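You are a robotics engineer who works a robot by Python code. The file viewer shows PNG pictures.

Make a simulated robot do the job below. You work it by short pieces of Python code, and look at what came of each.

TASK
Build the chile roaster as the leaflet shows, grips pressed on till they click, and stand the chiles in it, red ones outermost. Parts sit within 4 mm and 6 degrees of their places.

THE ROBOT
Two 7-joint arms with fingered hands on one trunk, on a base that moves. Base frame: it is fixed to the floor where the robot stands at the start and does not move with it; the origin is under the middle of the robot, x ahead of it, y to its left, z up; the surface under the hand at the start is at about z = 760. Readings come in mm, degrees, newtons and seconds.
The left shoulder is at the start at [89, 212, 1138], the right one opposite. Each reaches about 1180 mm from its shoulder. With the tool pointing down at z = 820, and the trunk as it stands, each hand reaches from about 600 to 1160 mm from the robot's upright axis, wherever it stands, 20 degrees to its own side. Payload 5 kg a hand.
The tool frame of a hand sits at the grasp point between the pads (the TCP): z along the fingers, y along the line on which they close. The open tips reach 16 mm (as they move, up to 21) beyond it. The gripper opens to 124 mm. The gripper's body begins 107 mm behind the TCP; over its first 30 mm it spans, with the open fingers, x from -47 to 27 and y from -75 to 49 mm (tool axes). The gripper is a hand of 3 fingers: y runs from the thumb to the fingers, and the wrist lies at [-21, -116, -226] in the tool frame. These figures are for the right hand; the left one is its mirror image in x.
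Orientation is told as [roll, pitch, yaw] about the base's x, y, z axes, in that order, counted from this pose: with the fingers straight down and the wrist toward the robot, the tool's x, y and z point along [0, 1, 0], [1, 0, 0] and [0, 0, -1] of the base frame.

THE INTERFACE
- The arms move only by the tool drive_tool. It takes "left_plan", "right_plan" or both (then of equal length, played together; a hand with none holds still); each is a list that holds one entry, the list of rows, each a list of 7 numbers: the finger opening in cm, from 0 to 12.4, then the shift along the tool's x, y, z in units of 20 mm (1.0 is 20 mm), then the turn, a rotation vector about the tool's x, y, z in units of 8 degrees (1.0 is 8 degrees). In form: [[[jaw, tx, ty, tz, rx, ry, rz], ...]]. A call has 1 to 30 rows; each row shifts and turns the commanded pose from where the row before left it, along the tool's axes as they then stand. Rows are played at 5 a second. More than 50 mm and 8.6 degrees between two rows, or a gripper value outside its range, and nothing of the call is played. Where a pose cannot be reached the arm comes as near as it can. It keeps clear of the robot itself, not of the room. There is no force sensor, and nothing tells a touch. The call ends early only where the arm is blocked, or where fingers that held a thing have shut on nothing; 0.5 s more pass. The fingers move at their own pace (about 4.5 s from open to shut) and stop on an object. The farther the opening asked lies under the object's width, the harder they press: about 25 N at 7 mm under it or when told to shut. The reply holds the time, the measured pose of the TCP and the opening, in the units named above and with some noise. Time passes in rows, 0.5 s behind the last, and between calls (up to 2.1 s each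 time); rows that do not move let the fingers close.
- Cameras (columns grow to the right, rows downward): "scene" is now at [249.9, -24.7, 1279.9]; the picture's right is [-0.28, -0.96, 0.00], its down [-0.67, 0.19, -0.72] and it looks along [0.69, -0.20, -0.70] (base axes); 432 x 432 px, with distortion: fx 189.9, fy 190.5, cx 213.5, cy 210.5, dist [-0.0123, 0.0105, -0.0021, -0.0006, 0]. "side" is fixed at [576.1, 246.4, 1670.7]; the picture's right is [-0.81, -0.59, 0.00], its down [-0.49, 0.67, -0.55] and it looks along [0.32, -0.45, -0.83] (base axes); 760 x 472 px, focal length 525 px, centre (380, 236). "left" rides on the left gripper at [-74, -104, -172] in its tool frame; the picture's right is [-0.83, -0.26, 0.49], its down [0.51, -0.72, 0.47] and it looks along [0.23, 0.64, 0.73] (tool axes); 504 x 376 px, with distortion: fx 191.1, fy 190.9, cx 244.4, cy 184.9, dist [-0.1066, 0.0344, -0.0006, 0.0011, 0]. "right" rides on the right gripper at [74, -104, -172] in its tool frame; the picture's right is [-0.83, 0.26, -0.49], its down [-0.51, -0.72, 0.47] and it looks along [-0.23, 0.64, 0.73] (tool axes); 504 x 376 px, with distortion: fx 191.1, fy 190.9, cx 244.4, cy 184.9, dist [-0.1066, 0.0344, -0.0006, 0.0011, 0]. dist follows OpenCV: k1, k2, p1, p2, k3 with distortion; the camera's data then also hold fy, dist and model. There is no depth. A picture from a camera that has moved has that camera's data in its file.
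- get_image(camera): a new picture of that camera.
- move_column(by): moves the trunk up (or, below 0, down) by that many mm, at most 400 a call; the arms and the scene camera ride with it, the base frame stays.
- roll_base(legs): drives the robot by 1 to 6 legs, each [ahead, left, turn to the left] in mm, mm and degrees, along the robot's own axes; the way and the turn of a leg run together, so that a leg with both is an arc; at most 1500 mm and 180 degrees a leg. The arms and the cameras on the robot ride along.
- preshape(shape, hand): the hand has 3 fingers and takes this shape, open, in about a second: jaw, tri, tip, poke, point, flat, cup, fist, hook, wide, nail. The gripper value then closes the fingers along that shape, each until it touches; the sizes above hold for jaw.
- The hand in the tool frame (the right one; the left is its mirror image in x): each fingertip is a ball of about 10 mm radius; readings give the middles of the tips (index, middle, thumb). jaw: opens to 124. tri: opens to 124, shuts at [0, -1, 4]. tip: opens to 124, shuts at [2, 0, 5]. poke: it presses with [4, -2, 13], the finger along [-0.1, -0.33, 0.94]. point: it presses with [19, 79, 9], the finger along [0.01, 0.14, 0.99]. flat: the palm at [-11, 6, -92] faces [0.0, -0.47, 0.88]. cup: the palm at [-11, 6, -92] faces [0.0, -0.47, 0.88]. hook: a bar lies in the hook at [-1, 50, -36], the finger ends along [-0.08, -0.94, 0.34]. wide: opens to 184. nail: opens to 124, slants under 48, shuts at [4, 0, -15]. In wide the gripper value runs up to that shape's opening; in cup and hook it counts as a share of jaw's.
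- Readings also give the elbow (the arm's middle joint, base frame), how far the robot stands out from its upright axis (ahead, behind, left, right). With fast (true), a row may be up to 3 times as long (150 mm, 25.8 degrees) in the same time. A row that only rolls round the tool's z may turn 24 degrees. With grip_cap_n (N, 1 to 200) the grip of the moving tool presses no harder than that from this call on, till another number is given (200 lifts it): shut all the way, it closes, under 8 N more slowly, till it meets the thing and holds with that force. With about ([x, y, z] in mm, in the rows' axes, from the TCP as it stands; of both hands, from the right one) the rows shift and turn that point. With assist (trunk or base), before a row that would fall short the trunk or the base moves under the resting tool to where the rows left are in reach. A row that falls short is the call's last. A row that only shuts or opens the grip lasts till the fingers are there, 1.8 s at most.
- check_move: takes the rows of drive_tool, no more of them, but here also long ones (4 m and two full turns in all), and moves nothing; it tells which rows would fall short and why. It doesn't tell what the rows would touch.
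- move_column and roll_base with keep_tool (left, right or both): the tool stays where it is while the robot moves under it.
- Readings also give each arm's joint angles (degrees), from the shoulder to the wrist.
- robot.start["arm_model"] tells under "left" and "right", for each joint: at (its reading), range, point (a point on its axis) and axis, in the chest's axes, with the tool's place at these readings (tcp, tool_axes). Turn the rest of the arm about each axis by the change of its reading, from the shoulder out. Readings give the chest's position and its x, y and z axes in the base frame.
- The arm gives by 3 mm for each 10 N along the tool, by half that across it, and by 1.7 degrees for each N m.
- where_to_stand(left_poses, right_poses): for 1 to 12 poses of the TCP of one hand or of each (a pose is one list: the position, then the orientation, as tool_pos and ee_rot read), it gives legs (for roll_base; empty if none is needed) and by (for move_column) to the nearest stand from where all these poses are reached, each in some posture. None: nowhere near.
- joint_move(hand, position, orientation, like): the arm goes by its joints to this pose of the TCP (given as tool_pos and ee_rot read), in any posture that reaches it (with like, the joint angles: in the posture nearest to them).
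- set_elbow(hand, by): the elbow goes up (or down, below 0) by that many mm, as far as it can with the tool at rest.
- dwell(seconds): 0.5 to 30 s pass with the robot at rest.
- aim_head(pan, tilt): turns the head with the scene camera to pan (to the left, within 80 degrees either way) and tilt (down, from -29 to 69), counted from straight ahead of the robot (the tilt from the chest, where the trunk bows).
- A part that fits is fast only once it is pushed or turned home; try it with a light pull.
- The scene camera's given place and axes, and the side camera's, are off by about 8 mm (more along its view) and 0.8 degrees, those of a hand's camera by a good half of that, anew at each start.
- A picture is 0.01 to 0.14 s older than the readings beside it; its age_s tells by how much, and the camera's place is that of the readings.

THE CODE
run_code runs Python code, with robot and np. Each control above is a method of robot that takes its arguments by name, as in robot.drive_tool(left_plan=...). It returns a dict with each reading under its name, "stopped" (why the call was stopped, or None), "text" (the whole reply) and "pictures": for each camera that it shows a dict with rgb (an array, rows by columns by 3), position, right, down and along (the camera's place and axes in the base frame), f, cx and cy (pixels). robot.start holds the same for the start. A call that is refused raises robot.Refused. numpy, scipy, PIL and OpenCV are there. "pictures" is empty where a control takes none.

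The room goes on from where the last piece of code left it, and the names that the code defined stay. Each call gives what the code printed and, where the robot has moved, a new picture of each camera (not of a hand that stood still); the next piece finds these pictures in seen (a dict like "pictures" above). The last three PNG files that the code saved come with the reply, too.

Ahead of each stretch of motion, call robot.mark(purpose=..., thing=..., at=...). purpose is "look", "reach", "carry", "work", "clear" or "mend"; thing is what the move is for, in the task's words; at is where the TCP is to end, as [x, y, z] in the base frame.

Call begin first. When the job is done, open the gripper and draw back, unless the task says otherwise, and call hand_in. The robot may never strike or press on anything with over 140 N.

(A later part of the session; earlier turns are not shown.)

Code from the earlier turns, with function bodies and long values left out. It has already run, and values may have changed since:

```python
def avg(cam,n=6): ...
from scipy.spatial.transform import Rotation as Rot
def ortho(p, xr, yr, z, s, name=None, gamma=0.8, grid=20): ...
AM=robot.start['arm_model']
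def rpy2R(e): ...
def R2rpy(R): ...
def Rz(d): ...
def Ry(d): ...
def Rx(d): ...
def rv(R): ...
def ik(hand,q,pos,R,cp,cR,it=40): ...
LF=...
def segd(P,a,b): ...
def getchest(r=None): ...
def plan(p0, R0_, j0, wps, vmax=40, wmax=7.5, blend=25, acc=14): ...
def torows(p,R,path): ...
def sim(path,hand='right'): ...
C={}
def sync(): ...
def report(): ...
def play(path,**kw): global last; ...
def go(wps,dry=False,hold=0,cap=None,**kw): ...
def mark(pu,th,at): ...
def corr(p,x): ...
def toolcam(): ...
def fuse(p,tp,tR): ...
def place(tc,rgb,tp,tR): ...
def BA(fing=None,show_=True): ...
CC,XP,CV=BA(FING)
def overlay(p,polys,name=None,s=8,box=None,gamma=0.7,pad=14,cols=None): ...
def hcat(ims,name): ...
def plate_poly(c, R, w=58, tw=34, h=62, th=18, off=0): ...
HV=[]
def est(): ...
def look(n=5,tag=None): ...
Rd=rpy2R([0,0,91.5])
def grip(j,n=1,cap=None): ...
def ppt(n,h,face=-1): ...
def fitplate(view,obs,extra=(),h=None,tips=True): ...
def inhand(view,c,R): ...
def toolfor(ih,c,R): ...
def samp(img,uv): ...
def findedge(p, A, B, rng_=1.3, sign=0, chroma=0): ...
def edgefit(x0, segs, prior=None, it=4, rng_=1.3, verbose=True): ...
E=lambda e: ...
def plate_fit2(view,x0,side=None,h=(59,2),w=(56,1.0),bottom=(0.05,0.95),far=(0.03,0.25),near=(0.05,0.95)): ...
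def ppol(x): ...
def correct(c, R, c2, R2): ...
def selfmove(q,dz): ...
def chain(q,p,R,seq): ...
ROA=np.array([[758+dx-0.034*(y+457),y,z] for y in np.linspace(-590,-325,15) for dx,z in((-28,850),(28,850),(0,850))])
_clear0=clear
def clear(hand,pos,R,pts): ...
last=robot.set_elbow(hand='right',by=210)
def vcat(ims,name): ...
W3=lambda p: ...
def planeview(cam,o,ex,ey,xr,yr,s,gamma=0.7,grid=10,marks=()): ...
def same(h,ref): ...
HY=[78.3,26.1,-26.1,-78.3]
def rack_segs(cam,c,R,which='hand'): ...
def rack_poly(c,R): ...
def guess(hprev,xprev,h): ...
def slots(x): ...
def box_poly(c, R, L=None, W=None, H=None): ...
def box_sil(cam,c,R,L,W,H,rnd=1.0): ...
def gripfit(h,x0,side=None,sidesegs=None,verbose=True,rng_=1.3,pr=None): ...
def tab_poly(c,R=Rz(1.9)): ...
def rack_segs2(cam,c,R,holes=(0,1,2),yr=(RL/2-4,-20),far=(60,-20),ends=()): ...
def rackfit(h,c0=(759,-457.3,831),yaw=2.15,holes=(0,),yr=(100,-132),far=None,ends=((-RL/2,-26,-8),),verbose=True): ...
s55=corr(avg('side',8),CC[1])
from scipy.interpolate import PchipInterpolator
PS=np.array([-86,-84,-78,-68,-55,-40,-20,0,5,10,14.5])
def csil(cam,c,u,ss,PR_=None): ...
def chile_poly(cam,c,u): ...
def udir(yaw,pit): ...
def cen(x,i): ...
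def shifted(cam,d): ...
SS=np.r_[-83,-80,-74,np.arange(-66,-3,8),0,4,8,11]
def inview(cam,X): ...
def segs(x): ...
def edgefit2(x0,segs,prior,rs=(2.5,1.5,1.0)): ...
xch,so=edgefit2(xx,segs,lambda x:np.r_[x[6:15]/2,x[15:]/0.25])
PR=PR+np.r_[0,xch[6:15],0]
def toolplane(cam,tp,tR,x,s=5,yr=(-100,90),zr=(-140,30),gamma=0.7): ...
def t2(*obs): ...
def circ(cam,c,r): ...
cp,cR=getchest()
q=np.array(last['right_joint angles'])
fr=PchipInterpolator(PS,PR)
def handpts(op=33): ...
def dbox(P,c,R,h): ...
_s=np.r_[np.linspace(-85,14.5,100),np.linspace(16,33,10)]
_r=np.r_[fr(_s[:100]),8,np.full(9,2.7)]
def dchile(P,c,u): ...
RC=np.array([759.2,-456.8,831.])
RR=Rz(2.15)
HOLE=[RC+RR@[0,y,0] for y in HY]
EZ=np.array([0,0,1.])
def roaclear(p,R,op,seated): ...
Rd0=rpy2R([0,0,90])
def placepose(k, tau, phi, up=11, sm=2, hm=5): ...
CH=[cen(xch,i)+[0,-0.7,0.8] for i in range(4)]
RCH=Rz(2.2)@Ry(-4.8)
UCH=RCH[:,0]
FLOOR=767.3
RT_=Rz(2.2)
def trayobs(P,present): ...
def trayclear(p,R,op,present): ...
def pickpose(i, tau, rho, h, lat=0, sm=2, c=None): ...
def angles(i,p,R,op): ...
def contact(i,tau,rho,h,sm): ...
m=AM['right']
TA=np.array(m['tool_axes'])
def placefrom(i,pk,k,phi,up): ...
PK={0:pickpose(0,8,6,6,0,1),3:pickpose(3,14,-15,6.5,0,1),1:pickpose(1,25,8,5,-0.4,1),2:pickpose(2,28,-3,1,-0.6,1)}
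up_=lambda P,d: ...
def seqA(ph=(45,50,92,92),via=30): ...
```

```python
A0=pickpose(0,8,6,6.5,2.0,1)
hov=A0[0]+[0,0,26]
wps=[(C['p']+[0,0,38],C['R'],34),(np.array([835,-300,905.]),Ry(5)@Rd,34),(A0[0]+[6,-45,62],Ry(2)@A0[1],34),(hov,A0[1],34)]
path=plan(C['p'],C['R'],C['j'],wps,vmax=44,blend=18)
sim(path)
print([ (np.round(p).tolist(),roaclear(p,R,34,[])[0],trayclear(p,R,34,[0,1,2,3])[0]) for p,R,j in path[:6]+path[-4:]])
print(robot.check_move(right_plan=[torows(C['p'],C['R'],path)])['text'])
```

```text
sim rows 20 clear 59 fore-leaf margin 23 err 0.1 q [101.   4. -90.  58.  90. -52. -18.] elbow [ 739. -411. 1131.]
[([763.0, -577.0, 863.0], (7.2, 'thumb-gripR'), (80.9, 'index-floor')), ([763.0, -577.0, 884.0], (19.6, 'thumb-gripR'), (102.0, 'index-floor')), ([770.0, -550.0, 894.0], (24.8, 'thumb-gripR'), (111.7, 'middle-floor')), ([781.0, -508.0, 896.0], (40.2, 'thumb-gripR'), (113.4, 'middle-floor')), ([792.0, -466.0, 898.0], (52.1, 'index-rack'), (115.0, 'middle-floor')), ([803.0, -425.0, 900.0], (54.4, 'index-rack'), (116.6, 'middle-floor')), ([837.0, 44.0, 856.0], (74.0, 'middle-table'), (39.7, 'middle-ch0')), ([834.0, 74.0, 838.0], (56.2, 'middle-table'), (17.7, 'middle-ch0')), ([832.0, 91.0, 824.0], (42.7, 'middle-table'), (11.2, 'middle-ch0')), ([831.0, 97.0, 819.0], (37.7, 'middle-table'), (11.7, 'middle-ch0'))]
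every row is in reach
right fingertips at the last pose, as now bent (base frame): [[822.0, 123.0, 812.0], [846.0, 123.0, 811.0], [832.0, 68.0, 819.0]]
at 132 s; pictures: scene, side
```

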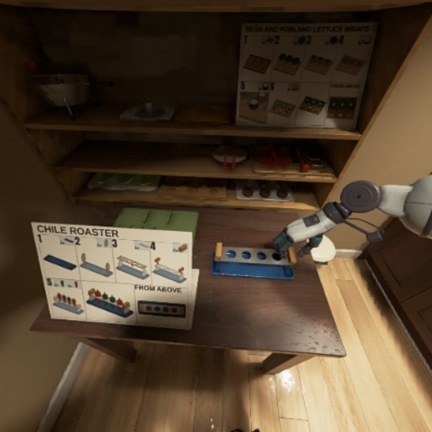

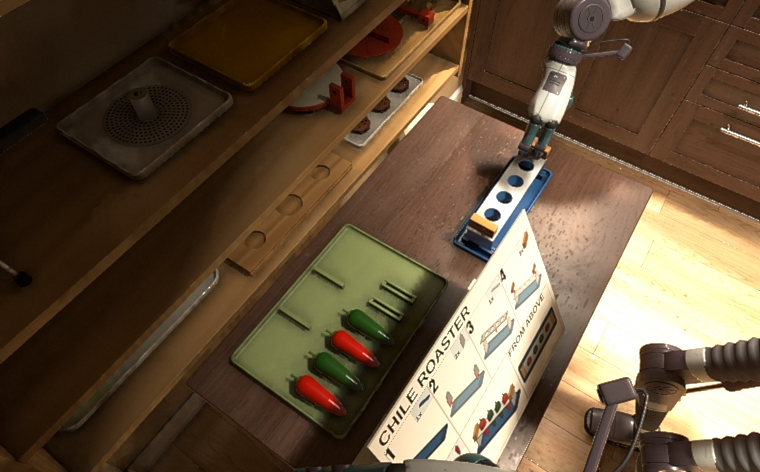

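```python
mid=np.array([805,-420,908.])
mark('clear','second grip',mid)
go([(C['p']+[0,0,42],C['R'],34),(mid,Ry(2)@Rd,34)],vmax=44,blend=18)
hov=A0[0]+[0,0,28]
wps=[(np.array([838,-250,905.]),Ry(5)@Rd,34),(A0[0]+[4,-25,78],Ry(1)@A0[1],34),(hov,A0[1],34)]
path=plan(C['p'],C['R'],C['j'],wps,vmax=42,blend=25)
if sim(path)>35:
    mark('reach','red chile',A0[0])
    play(path)
    h56=look(8,'above red chile'); s56=corr(avg('side',8),CC[1])
    P=[]
    for i in range(4): P+=chile_poly(h56,CH[i],UCH)
    overlay(h56,P,'a.png',s=5,pad=10,gamma=0.6)
```

```text
t 134.5 stopped None pos [ 806.2 -421.8  910.4] rot [2.0, 0.0, 91.6] open 33.8 | meas-cmd [ 1.2 -1.8  2.4] [ 3.15 -0.32 94.87]
   q [100.6, 70.8, -88.1, 116.8, 100.2, -48.8, -31.4] elbow [646.9, -929.4, 1207.9] chest [ 215.3 -399.6 1264.6] clear 88 cam-shelf tips [[8.7, 27.6, 5.0], [-15.7, 26.7, 4.8], [0.9, -27.1, 2.8]]
sim rows 16 clear 64 fore-leaf margin 27 err 0.1 q [102.   4. -92.  58.  92. -51. -18.] elbow [ 740. -410. 1138.]
t 138.0 stopped None pos [830.1  98.  822.2] rot [3.4, 5.9, 92.0] open 33.8 | meas-cmd [-0.82  0.72  0.86] [ 5.06  9.78 94.49]
   q [101.6, 3.6, -92.1, 58.1, 92.4, -51.1, -18.6] elbow [739.0, -411.3, 1139.7] chest [ 215.4 -399.6 1264.8] clear 47 cam-shelf tips [[8.7, 27.6, 5.0], [-15.7, 26.7, 4.8], [0.9, -27.1, 2.8]]
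view 56 above red chile tool [779.83 106.46 823.03] [-1.9   6.5  44.32] minus cmd [-51.09   9.18   1.69]
at 138 s; pictures: scene, right, side, a.png
```

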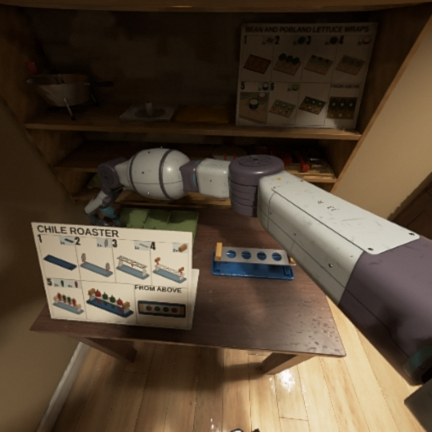

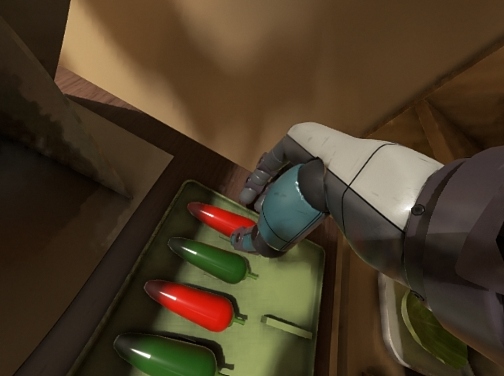

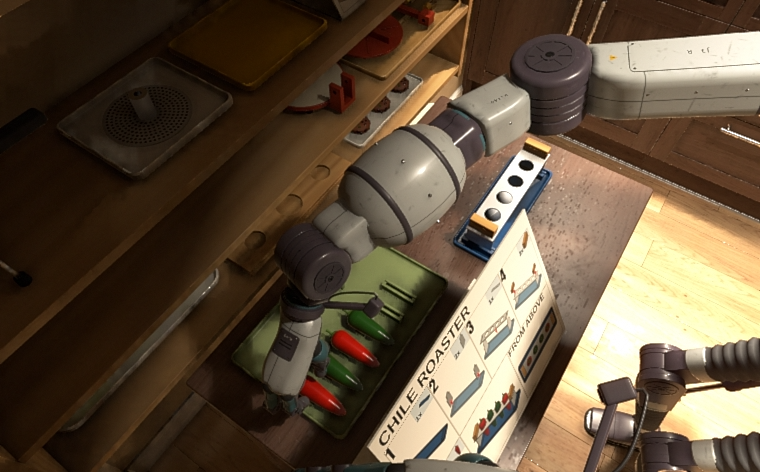

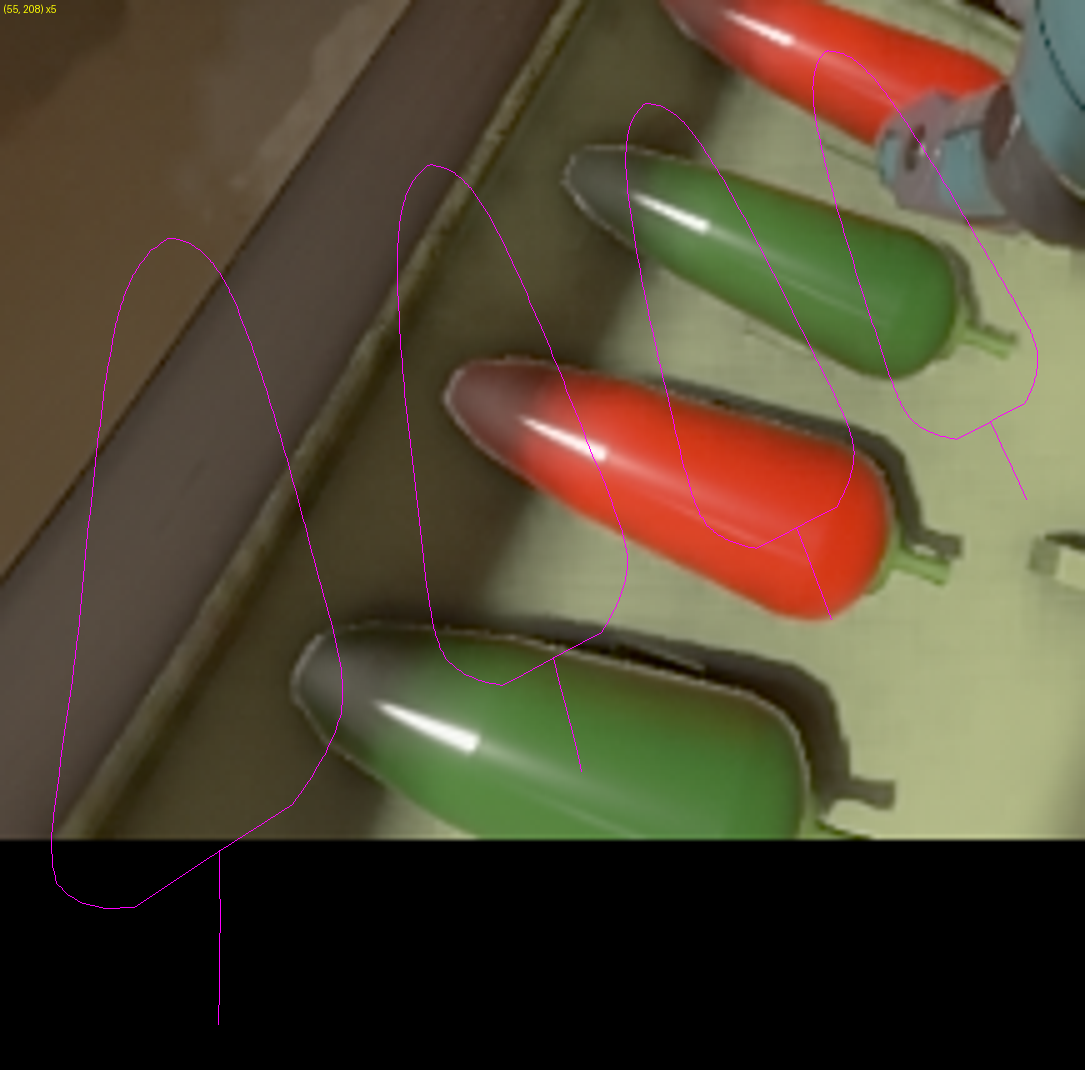

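```python
import types
def gl(f,seen_=None):
    seen_=set() if seen_ is None else seen_
    def names_(co):
        s=set(co.co_names)
        for c in co.co_consts:
            if isinstance(c,types.CodeType): s|=names_(c)
        return s
    for n in names_(f.__code__):
        if n in globals() and n not in seen_:
            seen_.add(n); v=globals()[n]
            if isinstance(v,types.FunctionType) and v.__globals__ is globals(): gl(v,seen_)
    return seen_
used=set()
for f in (go,grip,look,report,chain,overlay,ortho,corr,avg,edgefit,rack_segs2,rack_poly,gripfit,selfmove,sync,hcat): gl(f,used)
print(sorted((n,type(globals()[n]).__name__) for n in used))
```

```text
[('AM', 'dict'), ('C', 'dict'), ('E', 'function'), ('GH', 'float64'), ('GL', 'float64'), ('GW', 'float64'), ('HD', 'float'), ('HV', 'list'), ('HY', 'list'), ('Image', 'module'), ('ImageDraw', 'module'), ('LF', 'ndarray'), ('Mct', 'ndarray'), ('R0', 'ndarray'), ('R2rpy', 'function'), ('RL', 'float'), ('ROA', 'ndarray'), ('RS', 'float'), ('RW', 'float'), ('Rd', 'ndarray'), ('Rot', 'type'), ('SL', 'float'), ('SW', 'float'), ('Slerp', 'type'), ('T', 'ndarray'), ('TCc', 'dict'), ('_clear0', 'function'), ('avg', 'function'), ('box_sil', 'function'), ('cR', 'ndarray'), ('c_', 'ndarray'), ('camR', 'function'), ('caps', 'function'), ('clear', 'function'), ('cp', 'ndarray'), ('cpos', 'ndarray'), ('crop', 'function'), ('cv2', 'module'), ('edgefit', 'function'), ('findedge', 'function'), ('fk', 'function'), ('fuse', 'function'), ('gaussian_filter1d', 'function'), ('getchest', 'function'), ('ik', 'function'), ('inhand', 'function'), ('jac', 'function'), ('last', 'dict'), ('least_squares', 'function'), ('map_coordinates', 'function'), ('np', 'module'), ('place', 'function'), ('plan', 'function'), ('play', 'function'),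 ('pose', 'function'), ('proj', 'function'), ('r_', 'tuple'), ('report', 'function'), ('rg', 'ndarray'), ('robot', 'Robot'), ('rod', 'function'), ('rpy2R', 'function'), ('rv', 'function'), ('samp', 'function'), ('segd', 'function'), ('sim', 'function'), ('sync', 'function'), ('torows', 'function')]
at 138 s; pictures: none, as the robot has not moved
```

```python
R0=np.array([[0,1,0],[1,0,0],[0,0,-1.]]).T
print(np.allclose(Rd0,rpy2R([0,0,90])),np.allclose(Rd,rpy2R([0,0,91.5])))
report(); HV.pop()
h56=look(8,'above red chile')
def chilefit(views,c0,u0,pr=(5,5,5,5,5),rs=(2.5,1.5,1.0),verbose=True):
    # views: list of (cam, keep(side,s)->bool, sigma)
    a_=np.cross(u0,[0.1,0.99,0.05]); a_/=np.linalg.norm(a_); b_=np.cross(u0,a_)
    def cu_(x):
        u=u0+np.radians(x[3])*a_+np.radians(x[4])*b_; return c0+x[:3],u/np.linalg.norm(u)
    vis={}
    def sg_(x):
        c,u=cu_(x); out=[]
        for k,(cam,keep,sig) in enumerate(views):
            S_=csil(cam,c,u,SS)
            for sd in (0,1):
                for j in range(len(SS)-1):
                    if (k,sd,j) not in vis: vis[k,sd,j]=keep(cam,S_[sd,j]) and keep(cam,S_[sd,j+1]) and inview(cam,S_[sd,j])
                    if vis[k,sd,j]: out.append((cam,S_[sd,j],S_[sd,j+1],1,sig,0,0.6))
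        return out
    x,so=edgefit2(np.zeros(5),sg_,lambda x:x/np.array(pr,float),rs); c,u=cu_(x)
    if verbose: print('chile',c.round(1),'u',u.round(3),'tip',(c-85*u).round(1),'d',x.round(1),'sd',np.sqrt(np.diag(np.linalg.pinv(so.jac.T@so.jac))).round(1),'n',len(so.fun)-5,'med',np.median(abs(so.fun)).round(2))
    return c,u
def nothand(tp,tR,op,extra=None):
    P,r,N=handpts(op); ok=np.array([n not in('cam',) for n in N]); P=P[ok]@tR.T+tp; r=r[ok]
    def keep(cam,X):
        v=cam['position']-X; L=np.linalg.norm(v); v/=L; a=np.clip((P-X)@v,0,L-30); d=np.linalg.norm(P-X-a[:,None]*v,axis=1)-r
        return d.min()>4 and (extra is None or extra(cam,X))
    return keep
kp=nothand(h56['tp'],h56['tR'],34)
F=[chilefit([(h56,kp,0.5)],CH[i],UCH,pr=(4,4,0.1,0.3,3)) for i in range(4)]
P=[]
for c,u in F: P+=chile_poly(h56,c,u)
rimline=lambda lat,z:np.array([CH[0]*[1,1,0]+RT_@[x,lat,0]+[0,0,z] for x in np.linspace(-85,100,12)])
overlay(h56,P+[rimline(34.5,778.5)],'a.png',s=6,box=(140,165,300,345),gamma=0.6)
hcat([ortho(h56,(740,870),(60,150),778,6,None,0.55,10),ortho(s55,(740,870),(60,150),778,6,None,0.55,10),ortho(HV[17],(740,870),(60,150),778,6,None,0.7,10)],'b.png')
```

```text
True True
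t 138.0 stopped None pos [830.1  98.  822.2] rot [3.4, 5.9, 92.0] open 33.8 | meas-cmd [-0.82  0.72  0.86] [0.07 0.23 0.28]
   q [101.6, 3.6, -92.1, 58.1, 92.4, -51.1, -18.6] elbow [739.0, -411.3, 1139.7] chest [ 215.4 -399.6 1264.8] clear 64 fore-leaf tips [[8.7, 27.6, 5.0], [-15.7, 26.7, 4.8], [0.9, -27.1, 2.8]]
view 56 above red chile tool [829.84  97.56 821.2 ] [ 3.39  5.92 92.02] minus cmd [-1.08  0.28 -0.14]
chile [845.5  94.7 784.4] u [1.   0.04 0.08] tip [760.9  91.5 777.2] d [-0.4 -0.1 -0.   0.   0.1] sd [0.6 0.5 0.1 0.3 0.5] n 18 med 0.18
chile [847.   44.5 784.4] u [1.   0.04 0.08] tip [762.3  41.3 777.3] d [-1.  -0.2  0.  -0.   0. ] sd [0.5 0.2 0.1 0.3 0.3] n 24 med 0.15
chile [849.5  -5.8 784.4] u [1.   0.04 0.08] tip [764.8  -9.  777.2] d [-0.4 -0.4 -0.   0.   0. ] sd [0.4 0.2 0.1 0.3 0.2] n 27 med 0.39
chile [850.9 -55.5 784.4] u [1.   0.04 0.08] tip [766.3 -59.  777.3] d [-0.9  0.1  0.  -0.  -0.2] sd [0.3 0.2 0.1 0.3 0.2] n 19 med 0.31
at 138 s; pictures: a.png, b.png
```

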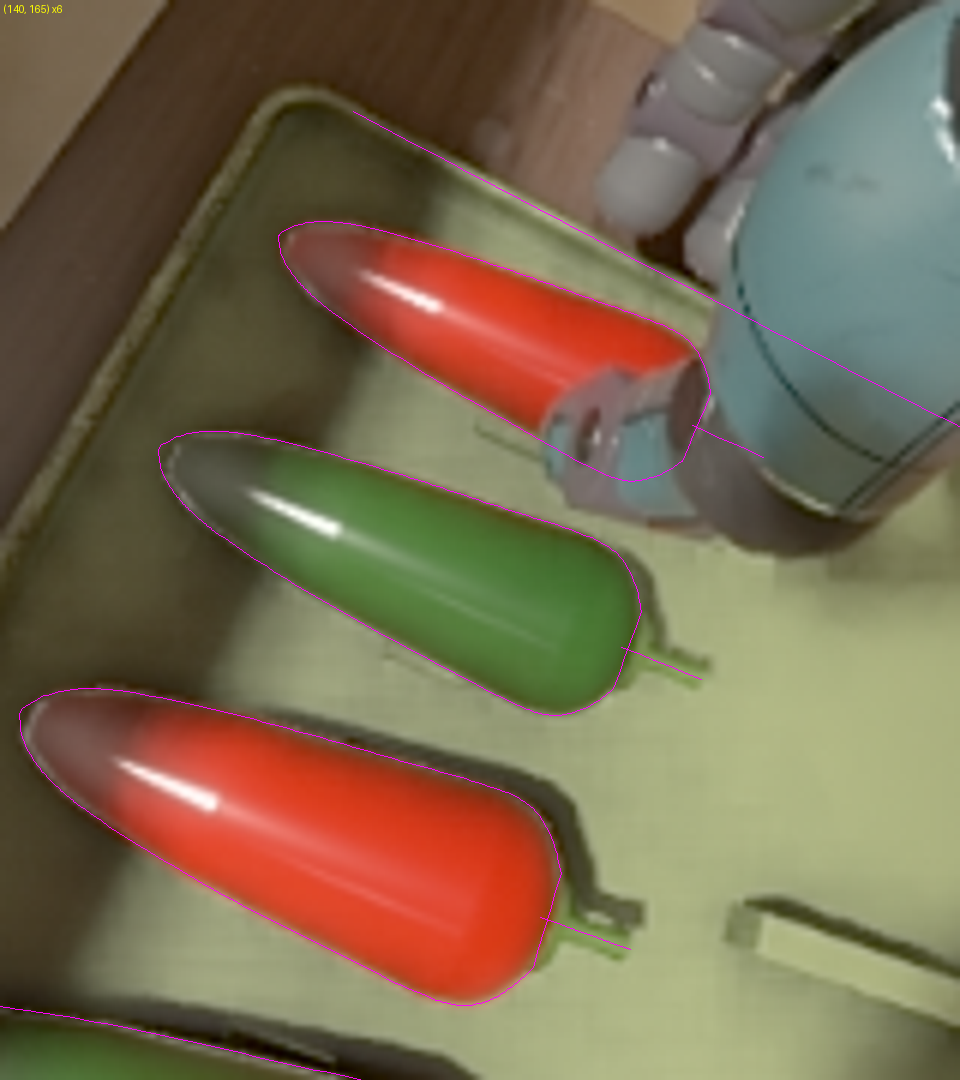

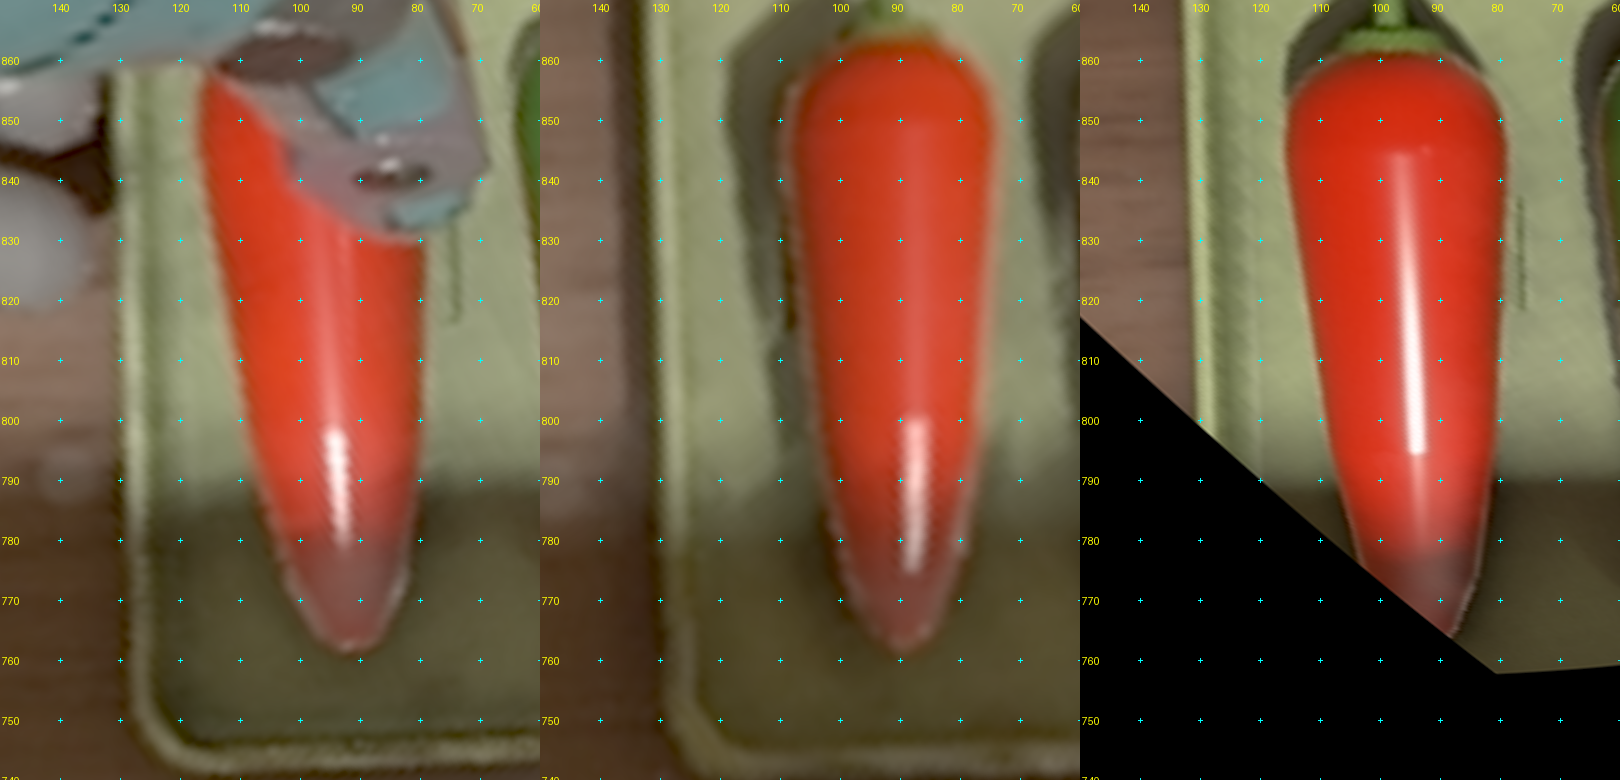

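```python
cp,cR=getchest(); q=np.array(last['right_joint angles'])
def sl(Ra,Rb,f): return Ra@Rot.from_rotvec(f*Rot.from_matrix(Ra.T@Rb).as_rotvec()).as_matrix()
def heldclear(p,R,ih,seated,present):
    c=p+R@ih[0]; u=R@ih[1]; P=c+_s[::4,None]*u; r=_r[::4]
    o={'rack':dbox(P,RC-[0,0,1.5],RR,[29,135.5,1.5]),'gripL':dbox(P,RC+RR@[0,122.4,12.8],RR,[26.3,8.6,12.8]),'gripR':dbox(P,RC+RR@[0,-122.4,12.8],RR,[26.3,8.6,12.8])}
    for i in seated: o['s%d'%i]=dchile(P,HOLE[i]+[0,0,21],EZ)
    o.update(trayobs(P,present))
    return min((round(float((d-r).min())),k) for k,d in o.items())
def trace(qq,path,ih=None,seated=(),present=(),show=True):
    qq=np.array(qq,float)
    for p,R,j in path:
        qq,e,pts=ik('right',qq,p,R,cp,cR); c0=_clear0('right',p,R,pts); fo=min(segd(ROA+[0,0,35],pts[3],pts[5])-62,999)
        if show: print(p.round(),qq.round(),round(e,1),'el',round(pts[3][2]),round(c0[0]),c0[1],roaclear(p,R,max(j,31),seated)[0],'fore',round(fo),trayclear(p,R,max(j,31),present)[0],heldclear(p,R,ih,seated,present) if ih else '')
    return qq
def plc(ih,k,phi,up):
    W,ut=ih; zt=np.array([0,0,1.]); n=zt-(zt@ut)*ut; n/=np.linalg.norm(n); Rl=np.c_[n,np.cross(ut,n),ut]
    R=Rz(phi)@Rl.T; return HOLE[k]+[0,0,21+up]-R@W,R
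ih0=(PK[0][1].T@(CH[0]-PK[0][0]),PK[0][1].T@UCH)
def carry0(p,R,ih,via=25,phi=45,f3=0.85):
    H=plc(ih,0,phi,80); Rv=plc(ih,0,via,80)[1]
    return plan(p,R,0,[(PK[0][0]+[4,-5,55],R,0),(np.array([885,-110,900.]),sl(R,Rv,0.36),0),(np.array([850,-320,925.]),sl(R,Rv,f3),0),(H[0]+[35,-5,4],sl(Rv,H[1],0.6),0),(H[0],H[1],0)],vmax=38,blend=30)
path=carry0(PK[0][0]+[0,0,15],PK[0][1],ih0)
q1=trace(ik('right',q,*PK[0],cp,cR)[0],path,ih0,(),(1,2,3))
```

```text
[832.  94. 816.] [101.   4. -92.  58.  92. -51. -18.] 0.0 el 1136 63 fore-leaf (34.6, 'middle-table') fore 166 (13.9, 'thumb-ch1') (19, 'ch1')
[834.  90. 836.] [103.   5. -92.  60.  92. -51. -17.] 0.0 el 1147 71 cam-leaf (54.9, 'middle-table') fore 179 (28.8, 'thumb-ch1') (27, 'ch1')
[841.  66. 854.] [105.   9. -93.  67.  89. -50. -15.] 0.0 el 1162 67 cam-leaf (73.7, 'index-table') fore 190 (41.8, 'thumb-ch1') (29, 'ch1')
[850.  31. 863.] [106.  15. -95.  76.  84. -47. -12.] 0.0 el 1175 60 cam-leaf (82.9, 'index-table') fore 194 (45.2, 'index-ch1') (35, 'ch1')
[859.  -4. 872.] [108.  20. -97.  84.  77. -44.  -9.] 0.0 el 1187 54 cam-leaf (91.8, 'index-table') fore 196 (56.2, 'index-ch1') (39, 'ch2')
[867. -39. 882.] [109.  25. -98.  91.  71. -42.  -7.] 0.0 el 1196 50 cam-leaf (100.7, 'index-table') fore 194 (62.5, 'index-ch2') (43, 'ch3')
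[876. -74. 891.] [109.  30. -99.  97.  64. -40.  -5.] 0.0 el 1203 47 cam-leaf (109.7, 'index-table') fore 188 (71.8, 'index-ch3') (49, 'ch3')
[ 883. -109.  899.] [ 109.   36. -100.  102.   56.  -38.   -3.] 0.0 el 1204 44 cam-leaf (117.9, 'index-table') fore 177 (84.6, 'index-ch3') (66, 'holder')
[ 879. -145.  904.] [108.  41. -99. 109.  45. -37.  -1.] 0.0 el 1197 35 cam-leaf (122.7, 'index-table') fore 158 (102.1, 'index-ch3') (77, 'holder')
[ 873. -180.  908.] [105.  47. -98. 115.  33. -36.   1.] 0.0 el 1184 44 cam-leaf (112.0, 'cam-gripL') fore 142 (117.9, 'index-holder') (78, 'floor')
[ 867. -216.  913.] [101.  52. -97. 120.  22. -35.   2.] 0.0 el 1170 61 fore-leaf (97.4, 'cam-gripL') fore 128 (126.5, 'index-floor') (79, 'floor')
[ 862. -251.  917.] [ 96.  58. -94. 124.  10. -32.   3.] 0.1 el 1157 73 wrist-leaf (83.2, 'thumb-gripL') fore 111 (130.6, 'index-floor') (80, 'floor')
[ 856. -286.  921.] [ 89.  64. -91. 127.  -3. -28.   6.] 0.1 el 1146 76 palm-leaf (77.5, 'thumb-gripL') fore 94 (134.7, 'index-floor') (66, 'gripL')
[ 846. -320.  924.] [ 80.  69. -84. 129. -19. -23.  11.] 0.3 el 1138 79 palm-leaf (64.5, 'cam-rack') fore 78 (124.4, 'cam-floor') (54, 'gripL')
[ 825. -347.  924.] [ 66.  73. -73. 130. -40. -14.  23.] 0.1 el 1131 86 palm-leaf (41.7, 'cam-gripR') fore 63 (107.2, 'cam-floor') (36, 'gripL')
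[ 801. -373.  923.] [ 22.  67. -26. 129. -84.   4.  54.] 0.3 el 1050 89 cam-table (22.1, 'cam-gripR') fore 52 (91.5, 'cam-floor') (26, 'rack')
[ 775. -388.  921.] [  9.  57.  -8. 129. -62.  20.  25.] 0.3 el 994 79 cam-table (20.6, 'cam-gripR') fore 47 (81.1, 'cam-floor') (17, 'rack')
[ 756. -387.  919.] [  7.  55.  -6. 129. -60.  26.  22.] 0.0 el 984 76 cam-table (23.1, 'cam-gripR') fore 47 (78.3, 'cam-floor') (15, 'rack')
[ 749. -386.  918.] [  7.  55.  -5. 129. -59.  28.  20.] 0.2 el 982 75 cam-table (24.1, 'cam-gripR') fore 47 (77.5, 'cam-floor') (14, 'rack')
at 138 s; pictures: none, as the robot has not moved
```

```python
qp=ik('right',q,PK[0][0]+[0,0,15],PK[0][1],cp,cR)[0]
def carry0(p,R,ih,via=25,f=0.65,phi=47):
    H=plc(ih,0,phi,80); Rv=sl(R,plc(ih,0,via,80)[1],f)
    return plan(p,R,0,[(PK[0][0]+[6,-5,55],sl(R,Rv,0.05),0),(np.array([890,-90,897.]),sl(R,Rv,0.5),0),(np.array([872,-265,922.]),Rv,0),(H[0]+[55,12,8],sl(Rv,H[1],0.72),0),(H[0],H[1],0)],vmax=38,blend=30)
def run(qq,path):
    Q=[np.array(qq,float)]; em=0; cl=1e9
    for p,R,j in path:
        qq,e,pts=ik('right',Q[-1],p,R,cp,cR); Q.append(qq); em=max(em,e); cl=min(cl,_clear0('right',p,R,pts)[0])
    D=np.diff(Q,axis=0); return Q[-1].round(),round(np.linalg.norm(D,axis=1).sum()),round(abs(D).max()),round(em,1),round(cl),round(pts[3][2])
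for via in (10,20,30,38,47):
    for f in (0.55,0.65,0.75):
        print(via,f,run(qp,carry0(PK[0][0]+[0,0,15],PK[0][1],ih0,via,f)))
```

```text
10 0.55 (array([ 10.,  63., -12., 128., -42.,  24.,   6.]), 306, 40, np.float64(0.2), 21, 1034)
10 0.65 (array([  7.,  56.,  -6., 128., -55.,  29.,  18.]), 337, 53, np.float64(0.3), 20, 989)
10 0.75 (array([  73.,   81.,  -88.,  128., -145.,  -22.,  116.]), 349, 59, np.float64(0.3), 23, 1184)
20 0.55 (array([ 15.,  71., -22., 128., -21.,  19., -13.]), 273, 29, np.float64(0.2), 33, 1081)
20 0.65 (array([ 11.,  66., -15., 128., -35.,  22.,  -0.]), 288, 35, np.float64(0.3), 35, 1052)
20 0.75 (array([  9.,  61., -10., 128., -47.,  25.,  11.]), 304, 41, np.float64(0.3), 37, 1018)
30 0.55 (array([ 28.,  77., -38., 128.,   4.,  18., -36.]), 239, 22, np.float64(0.2), 48, 1125)
30 0.65 (array([ 21.,  74., -29., 128.,  -8.,  18., -25.]), 249, 24, np.float64(0.2), 45, 1105)
30 0.75 (array([ 16.,  71., -23., 128., -18.,  19., -15.]), 257, 24, np.float64(0.3), 48, 1086)
38 0.55 (array([ 51.,  80., -64., 128.,  24.,  20., -55.]), 203, 14, np.float64(0.2), 57, 1162)
38 0.65 (array([ 40.,  79., -52., 128.,  17.,  19., -48.]), 214, 16, np.float64(0.2), 56, 1149)
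38 0.75 (array([ 33.,  78., -44., 128.,  10.,  18., -42.]), 221, 15, np.float64(0.2), 59, 1136)
47 0.55 (array([  92.,   81., -108.,  128.,   42.,   24.,  -71.]), 169, 8, np.float64(0.3), 63, 1202)
47 0.65 (array([  84.,   81., -100.,  128.,   39.,   23.,  -68.]), 168, 9, np.float64(0.2), 63, 1195)
47 0.75 (array([ 77.,  81., -92., 128.,  36.,  22., -66.]), 170, 8, np.float64(0.2), 63, 1188)
at 138 s; pictures: none, as the robot has not moved
```

```python
for via in (44,52,57,65): print(via,run(qp,carry0(PK[0][0]+[0,0,15],PK[0][1],ih0,via,0.7)))
path=carry0(PK[0][0]+[0,0,15],PK[0][1],ih0,45,0.72)
q1=trace(qp,path,ih0,(),(1,2,3))
ext=[(*plc(ih0,0,47,13),0),(*plc(ih0,0,70,80),0),(*plc(ih0,2,100,80),0),(plc(ih0,2,100,80)[0],Rx(-25)@plc(ih0,2,100,80)[1],0)]
trace(q1,ext)
print(robot.check_move(right_plan=[torows(C['p'],C['R'],[(PK[0][0]+[0,0,15],PK[0][1],34)]+path+ext)])['text'])
```

```text
44 (array([ 64.,  81., -78., 128.,  31.,  21., -61.]), 182, 10, np.float64(0.2), 63, 1176)
52 (array([ 113.,   79., -131.,  128.,   50.,   27.,  -78.]), 184, 15, np.float64(0.3), 63, 1227)
57 (array([   9.,   62.,  -11.,  128.,  136.,  -24., -172.]), 308, 29, np.float64(0.3), 63, 1028)
65 (array([   9.,   62.,  -11.,  128.,  136.,  -24., -172.]), 286, 21, np.float64(0.3), 63, 1028)
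[832.  94. 816.] [101.   4. -92.  59.  92. -50. -18.] 0.1 el 1136 63 fore-leaf (34.6, 'middle-table') fore 166 (13.5, 'thumb-ch1') (19, 'ch1')
[836.  90. 835.] [103.   6. -93.  62.  91. -50. -18.] 0.0 el 1147 68 cam-leaf (54.9, 'middle-table') fore 178 (27.5, 'thumb-ch1') (27, 'ch1')
[843.  68. 854.] [104.  10. -93.  69.  88. -48. -16.] 0.0 el 1160 65 cam-leaf (73.7, 'index-table') fore 187 (40.2, 'thumb-ch1') (30, 'ch1')
[853.  35. 863.] [105.  16. -94.  77.  83. -44. -16.] 0.0 el 1169 63 cam-leaf (83.3, 'index-table') fore 188 (46.1, 'index-ch1') (33, 'ch1')
[863.   2. 872.] [106.  21. -95.  83.  79. -41. -16.] 0.0 el 1176 63 cam-leaf (92.5, 'index-table') fore 187 (55.7, 'index-ch1') (36, 'ch2')
[873. -32. 881.] [106.  26. -96.  89.  75. -38. -17.] 0.0 el 1181 65 cam-leaf (101.7, 'index-table') fore 184 (63.4, 'index-ch2') (41, 'ch3')
[883. -65. 890.] [107.  31. -96.  95.  71. -35. -18.] 0.0 el 1184 68 cam-leaf (110.8, 'index-table') fore 178 (74.4, 'index-ch3') (44, 'ch3')
[ 888. -100.  898.] [106.  37. -97. 100.  66. -32. -20.] 0.0 el 1186 69 cam-leaf (118.6, 'index-table') fore 168 (83.9, 'index-ch3') (62, 'ch3')
[ 885. -135.  903.] [105.  42. -97. 105.  59. -28. -21.] 0.0 el 1182 69 cam-leaf (120.7, 'cam-gripL') fore 149 (99.5, 'index-ch3') (73, 'holder')
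[ 882. -171.  909.] [103.  48. -96. 110.  53. -23. -23.] 0.0 el 1177 88 cam-leaf (104.5, 'cam-gripL') fore 136 (117.4, 'index-holder') (79, 'floor')
[ 878. -206.  914.] [101.  54. -96. 114.  47. -18. -26.] 0.0 el 1174 105 wrist-leaf (100.7, 'cam-gripL') fore 123 (129.4, 'index-floor') (80, 'floor')
[ 874. -242.  919.] [ 99.  59. -96. 117.  42. -12. -29.] 0.0 el 1174 100 palm-leaf (97.8, 'thumb-gripL') fore 110 (134.1, 'index-floor') (82, 'floor')
[ 865. -276.  922.] [ 96.  65. -95. 119.  37.  -6. -32.] 0.0 el 1174 91 palm-leaf (83.7, 'cam-rack') fore 96 (137.4, 'index-floor') (75, 'gripL')
[ 846. -306.  923.] [ 92.  69. -93. 122.  33.  -0. -35.] 0.0 el 1171 88 palm-leaf (64.6, 'cam-gripR') fore 83 (132.9, 'cam-floor') (51, 'gripL')
[ 827. -337.  925.] [ 86.  74. -90. 123.  29.   6. -39.] 0.1 el 1173 94 fing-leaf (34.5, 'cam-gripR') fore 70 (119.0, 'cam-floor') (34, 'gripL')
[ 807. -366.  925.] [ 79.  78. -87. 125.  28.  13. -45.] 0.0 el 1178 101 fing-leaf (16.2, 'cam-gripR') fore 54 (105.5, 'cam-floor') (25, 'gripL')
[ 778. -380.  922.] [ 72.  80. -83. 126.  30.  18. -54.] 0.0 el 1179 88 cam-table (7.6, 'cam-gripR') fore 45 (90.6, 'cam-floor') (18, 'rack')
[ 757. -384.  919.] [ 69.  81. -82. 127.  32.  20. -60.] 0.0 el 1179 79 cam-table (13.5, 'cam-gripR') fore 43 (81.0, 'cam-floor') (15, 'rack')
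[ 749. -386.  918.] [ 68.  81. -82. 128.  33.  21. -62.] 0.2 el 1179 75 cam-table (17.4, 'cam-gripR') fore 44 (77.5, 'cam-floor') (14, 'rack')
[ 749. -386.  851.] [ 63.  77. -84. 121.  34.  25. -68.] 0.1 el 1143 8 cam-table (0.7, 'index-rack') fore 3 (10.5, 'cam-floor') 
[ 753. -388.  918.] [ 87.  77. -96. 115.  -2.  45. -28.] 0.2 el 1186 75 cam-table (-1.1, 'cam-gripR') fore 34 (77.5, 'cam-floor') 
[ 762. -493.  918.] [ 93.  73. -98.  95. -16.  87. -23.] 0.3 el 1186 74 fore-shelf (44.8, 'index-gripR') fore 118 (77.5, 'cam-floor') 
[ 762. -493.  918.] [102.  74. -99. 101. -30.  83.   5.] 0.0 el 1212 73 fore-shelf (68.9, 'index-rack') fore 151 (132.6, 'index-floor') 
every row is in reach
right fingertips at the last pose, as now bent (base frame): [[736.0, -498.0, 911.0], [735.0, -485.0, 931.0], [790.0, -486.0, 915.0]]
at 138 s; pictures: scene, side
```

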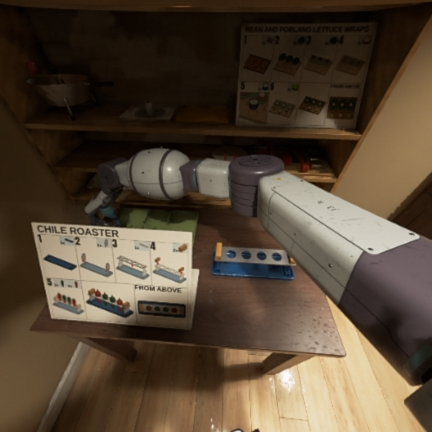

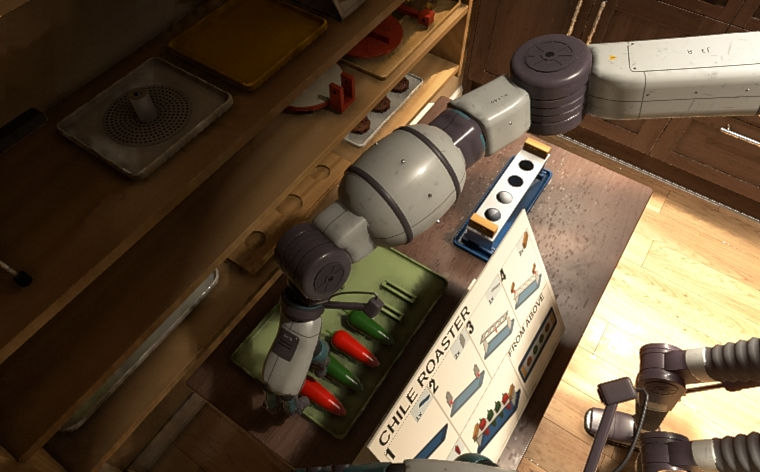

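```python
def roaclear(p,R,op,seated):
    P,r,N=handpts(op); P=P@R.T+p; out=[]; N=np.array(N)
    obs={'rack':dbox(P,RC-[0,0,1.5],RR,[29,135.5,1.5]),'gripL':dbox(P,RC+RR@[0,122.4,12.8],RR,[26.3,8.6,12.8]),'gripR':dbox(P,RC+RR@[0,-122.4,12.8],RR,[26.3,8.6,12.8]),
         'plateR':dbox(P,RC+RR@[0,-122.4,-33],RR,[35,2,31]),'base':dbox(P,RC+[0,0,-61],RR,[56,150,8]),'table':P[:,2]-763}
    for i in seated: obs['ch%d'%i]=dchile(P,HOLE[i]+[0,0,21],EZ)
    for k,d in obs.items():
        for n in set(N): out.append((round(float((d-r)[N==n].min()),1),str(n)+'-'+k))
    return sorted(out)
for tau in (8,10,12):
    pk=pickpose(0,tau,6,6.5,0,1); ih=(pk[1].T@(CH[0]-pk[0]),pk[1].T@UCH)
    for phi in (85,92,100): print(tau,phi,roaclear(*plc(ih,0,phi,14),38,[])[:4])
def carry0(p,R,ih,via=42,f=0.78,phi=92):
    H=plc(ih,0,phi,80); Rv=sl(R,plc(ih,0,via,80)[1],f)
    return plan(p,R,0,[(PK[0][0]+[6,-5,55],sl(R,Rv,0.06),0),(np.array([880,-50,897.]),sl(R,Rv,0.52),0),(np.array([865,-195,925.]),Rv,0),(np.array([815,-335,935.]),sl(Rv,H[1],0.66),0),(H[0],H[1],0)],vmax=40,wmax=7.8,blend=30)
for via in (30,36,42,48,54): print(via,run(qp,carry0(PK[0][0]+[0,0,15],PK[0][1],ih0,via)))
path=carry0(PK[0][0]+[0,0,15],PK[0][1],ih0,42)
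q1=trace(qp,path,ih0,(),(1,2,3))
```

```text
8 85 [(1.8, 'index-rack'), (3.2, 'cuff-gripR'), (6.1, 'palm-rack'), (7.9, 'thumb-rack')]
8 92 [(1.7, 'index-rack'), (5.2, 'palm-rack'), (9.9, 'thumb-rack'), (15.8, 'cam-table')]
8 100 [(1.7, 'index-rack'), (5.2, 'palm-rack'), (10.0, 'thumb-rack'), (15.8, 'cam-table')]
10 85 [(1.9, 'index-rack'), (8.4, 'cuff-gripR'), (9.6, 'palm-rack'), (10.1, 'thumb-rack')]
10 92 [(1.9, 'index-rack'), (8.6, 'palm-rack'), (10.1, 'thumb-rack'), (22.7, 'cam-table')]
10 100 [(1.9, 'index-rack'), (8.6, 'palm-rack'), (10.1, 'thumb-rack'), (22.7, 'cam-table')]
12 85 [(2.1, 'index-rack'), (10.3, 'thumb-rack'), (13.1, 'palm-rack'), (13.9, 'cuff-gripR')]
12 92 [(2.0, 'index-rack'), (10.3, 'thumb-rack'), (11.9, 'palm-rack'), (26.0, 'middle-rack')]
12 100 [(2.0, 'index-rack'), (10.3, 'thumb-rack'), (11.9, 'palm-rack'), (26.0, 'middle-rack')]
30 (array([ 88.,  69., -91., 102., -14.,  70., -19.]), 238, 12, np.float64(0.1), 30, 1161)
36 (array([  99.,   69., -105.,  102.,  -10.,   69.,  -23.]), 228, 12, np.float64(0.1), 45, 1187)
42 (array([ 110.,   67., -119.,  102.,   -4.,   69.,  -28.]), 222, 12, np.float64(0.1), 54, 1216)
48 (array([ 121.,   64., -134.,  102.,    3.,   69.,  -35.]), 217, 12, np.float64(0.2), 58, 1251)
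54 (array([ 129.,   59., -147.,  102.,   10.,   69.,  -42.]), 215, 17, np.float64(0.3), 61, 1288)
[832.  94. 816.] [101.   4. -93.  59.  91. -50. -18.] 0.1 el 1136 63 fore-leaf (34.8, 'middle-table') fore 166 (13.5, 'thumb-ch1') (19, 'ch1')
[836.  90. 836.] [103.   6. -93.  62.  90. -49. -17.] 0.0 el 1148 66 cam-leaf (55.7, 'index-table') fore 178 (27.8, 'thumb-ch1') (27, 'ch1')
[843.  71. 855.] [105.  10. -94.  70.  86. -47. -16.] 0.0 el 1162 60 cam-leaf (74.7, 'index-table') fore 188 (41.0, 'thumb-ch1') (31, 'ch1')
[853.  40. 866.] [106.  16. -96.  79.  80. -42. -14.] 0.0 el 1173 56 cam-leaf (85.9, 'index-table') fore 190 (49.8, 'index-ch1') (34, 'ch1')
[862.   9. 877.] [107.  21. -97.  86.  73. -38. -13.] 0.0 el 1182 54 cam-leaf (96.8, 'index-table') fore 187 (58.7, 'index-ch1') (37, 'ch2')
[872. -23. 887.] [107.  27. -98.  92.  65. -35. -13.] 0.0 el 1186 56 cam-leaf (107.7, 'index-table') fore 180 (69.4, 'index-ch2') (44, 'ch2')
[878. -54. 897.] [107.  32. -98.  98.  57. -31. -12.] 0.0 el 1185 59 cam-leaf (117.4, 'index-table') fore 167 (82.2, 'index-ch2') (42, 'ch3')
[876. -85. 904.] [105.  37. -97. 104.  48. -28. -12.] 0.0 el 1175 60 cam-leaf (123.7, 'index-table') fore 148 (85.4, 'index-ch3') (52, 'ch3')
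[ 873. -115.  910.] [102.  42. -96. 109.  38. -25. -12.] 0.0 el 1162 60 fore-leaf (96.3, 'cam-gripL') fore 128 (96.2, 'index-ch3') (65, 'holder')
[ 870. -146.  916.] [ 98.  47. -93. 113.  30. -22. -13.] 0.0 el 1148 60 fore-leaf (76.4, 'cam-gripL') fore 112 (113.5, 'index-ch3') (79, 'holder')
[ 867. -177.  921.] [ 94.  52. -91. 116.  22. -17. -15.] 0.0 el 1136 77 wrist-leaf (66.2, 'cam-gripL') fore 99 (130.5, 'index-holder') (83, 'floor')
[ 861. -206.  926.] [ 92.  57. -91. 117.  19.  -8. -18.] 0.0 el 1140 85 palm-leaf (73.5, 'cam-rack') fore 87 (137.2, 'cam-floor') (86, 'floor')
[ 852. -232.  928.] [ 98.  61. -99. 116.  19.   4. -21.] 0.1 el 1171 80 palm-leaf (65.9, 'cam-rack') fore 79 (129.6, 'cam-floor') (88, 'floor')
[ 842. -258.  930.] [ 105.   63. -108.  114.   17.   16.  -21.] 0.0 el 1198 81 palm-leaf (60.5, 'cam-rack') fore 74 (122.8, 'cam-floor') (79, 'gripL')
[ 833. -285.  931.] [ 109.   65. -113.  112.   12.   27.  -20.] 0.0 el 1213 89 fing-leaf (59.8, 'cam-rack') fore 72 (116.6, 'cam-floor') (57, 'gripL')
[ 824. -311.  933.] [ 110.   66. -116.  109.    8.   38.  -20.] 0.0 el 1220 99 fing-leaf (55.3, 'cam-gripR') fore 72 (111.2, 'cam-floor') (37, 'gripL')
[ 812. -336.  934.] [ 111.   67. -117.  107.    4.   48.  -21.] 0.0 el 1222 103 cam-table (58.7, 'cam-gripR') fore 74 (105.1, 'cam-floor') (24, 'gripL')
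[ 792. -356.  928.] [ 111.   67. -118.  105.    1.   56.  -23.] 0.0 el 1220 92 cam-table (53.7, 'index-gripL') fore 69 (94.5, 'cam-floor') (7, 'gripL')
[ 773. -374.  923.] [ 110.   67. -119.  103.   -2.   63.  -26.] 0.0 el 1218 83 cam-table (52.6, 'index-gripL') fore 65 (84.9, 'cam-floor') (15, 'gripL')
[ 761. -384.  919.] [ 110.   67. -119.  102.   -4.   67.  -28.] 0.0 el 1217 77 cam-table (55.2, 'index-gripL') fore 63 (79.4, 'cam-floor') (15, 'rack')
[ 757. -389.  918.] [ 110.   67. -119.  102.   -4.   69.  -28.] 0.1 el 1216 75 cam-table (56.7, 'index-gripL') fore 62 (77.5, 'cam-floor') (14, 'rack')
at 138 s; pictures: none, as the robot has not moved
```

```python
A0=pickpose(0,10,4.5,6.0,1.2,1); off=np.array([0.6,-0.45,0])
print(trayclear(*A0,34,[0,1])[:6],angles(0,*A0,34))
mark('reach','red chile',A0[0]+off)
go([(A0[0]+off+[-3,0,7],A0[1],34),(A0[0]+off,A0[1],34)],vmax=12,blend=4)
h57=look(6,'at red chile')
kp=nothand(h57['tp'],h57['tR'],34)
F=[chilefit([(h57,kp,0.5)],CH[i],UCH,pr=(4,4,0.1,0.3,3)) for i in range(3)]
Tt=np.array(h57['tips'])@h57['tR'].T+h57['tp']; print((Tt-F[0][0])@RCH)
P=[]
for c,u in F: P+=chile_poly(h57,c,u)
overlay(h57,P,'a.png',s=6,box=(150,155,310,325),gamma=0.6)
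```

```text
[(-2.2, 'middle-rim'), (-0.8, 'index-rim'), (-0.3, 'thumb-ch1'), (0.2, 'thumb-ch0'), (0.7, 'middle-ch0'), (3.7, 'index-ch0')] (array([-23.1,   1. , -14.9]), array([ 8.,  0., 20.]))
t 139.3 stopped None pos [831.1  95.5 793.9] rot [5.3, 4.2, 92.3] open 33.8 | meas-cmd [-0.75 -0.23  0.92] [0.28 0.12 0.47]
   q [99.1, 3.4, -91.3, 55.5, 94.8, -49.5, -22.7] elbow [734.7, -410.7, 1117.6] chest [ 215.5 -399.4 1264.4] clear 50 fore-leaf tips [[8.7, 27.6, 5.0], [-15.7, 26.7, 4.8], [0.9, -27.1, 2.8]]
view 57 at red chile tool [831.27  95.66 792.66] [ 5.3   4.26 92.25] minus cmd [-0.58 -0.08 -0.32]
chile [845.8  94.9 784.4] u [0.99 0.04 0.08] tip [761.2  91.2 777.2] d [-0.2  0.1 -0.   0.  -0.3] sd [0.6 0.5 0.1 0.3 0.5] n 18 med 0.19
chile [847.7  43.2 784.4] u [1.   0.04 0.08] tip [763.1  40.  777.3] d [-0.2 -1.5  0.  -0.   0. ] sd [0.4 0.2 0.1 0.3 0.3] n 22 med 0.09
chile [849.8  -5.7 784.4] u [1.   0.04 0.08] tip [765.2  -9.  777.2] d [-0.1 -0.3 -0.   0.  -0. ] sd [0.4 0.2 0.1 0.3 0.2] n 27 med 0.43
[[-23.37  28.51   4.06]
 [  0.69  27.48   0.05]
 [-14.92 -25.93   8.89]]
at 139 s; pictures: scene, right, side, a.png
```

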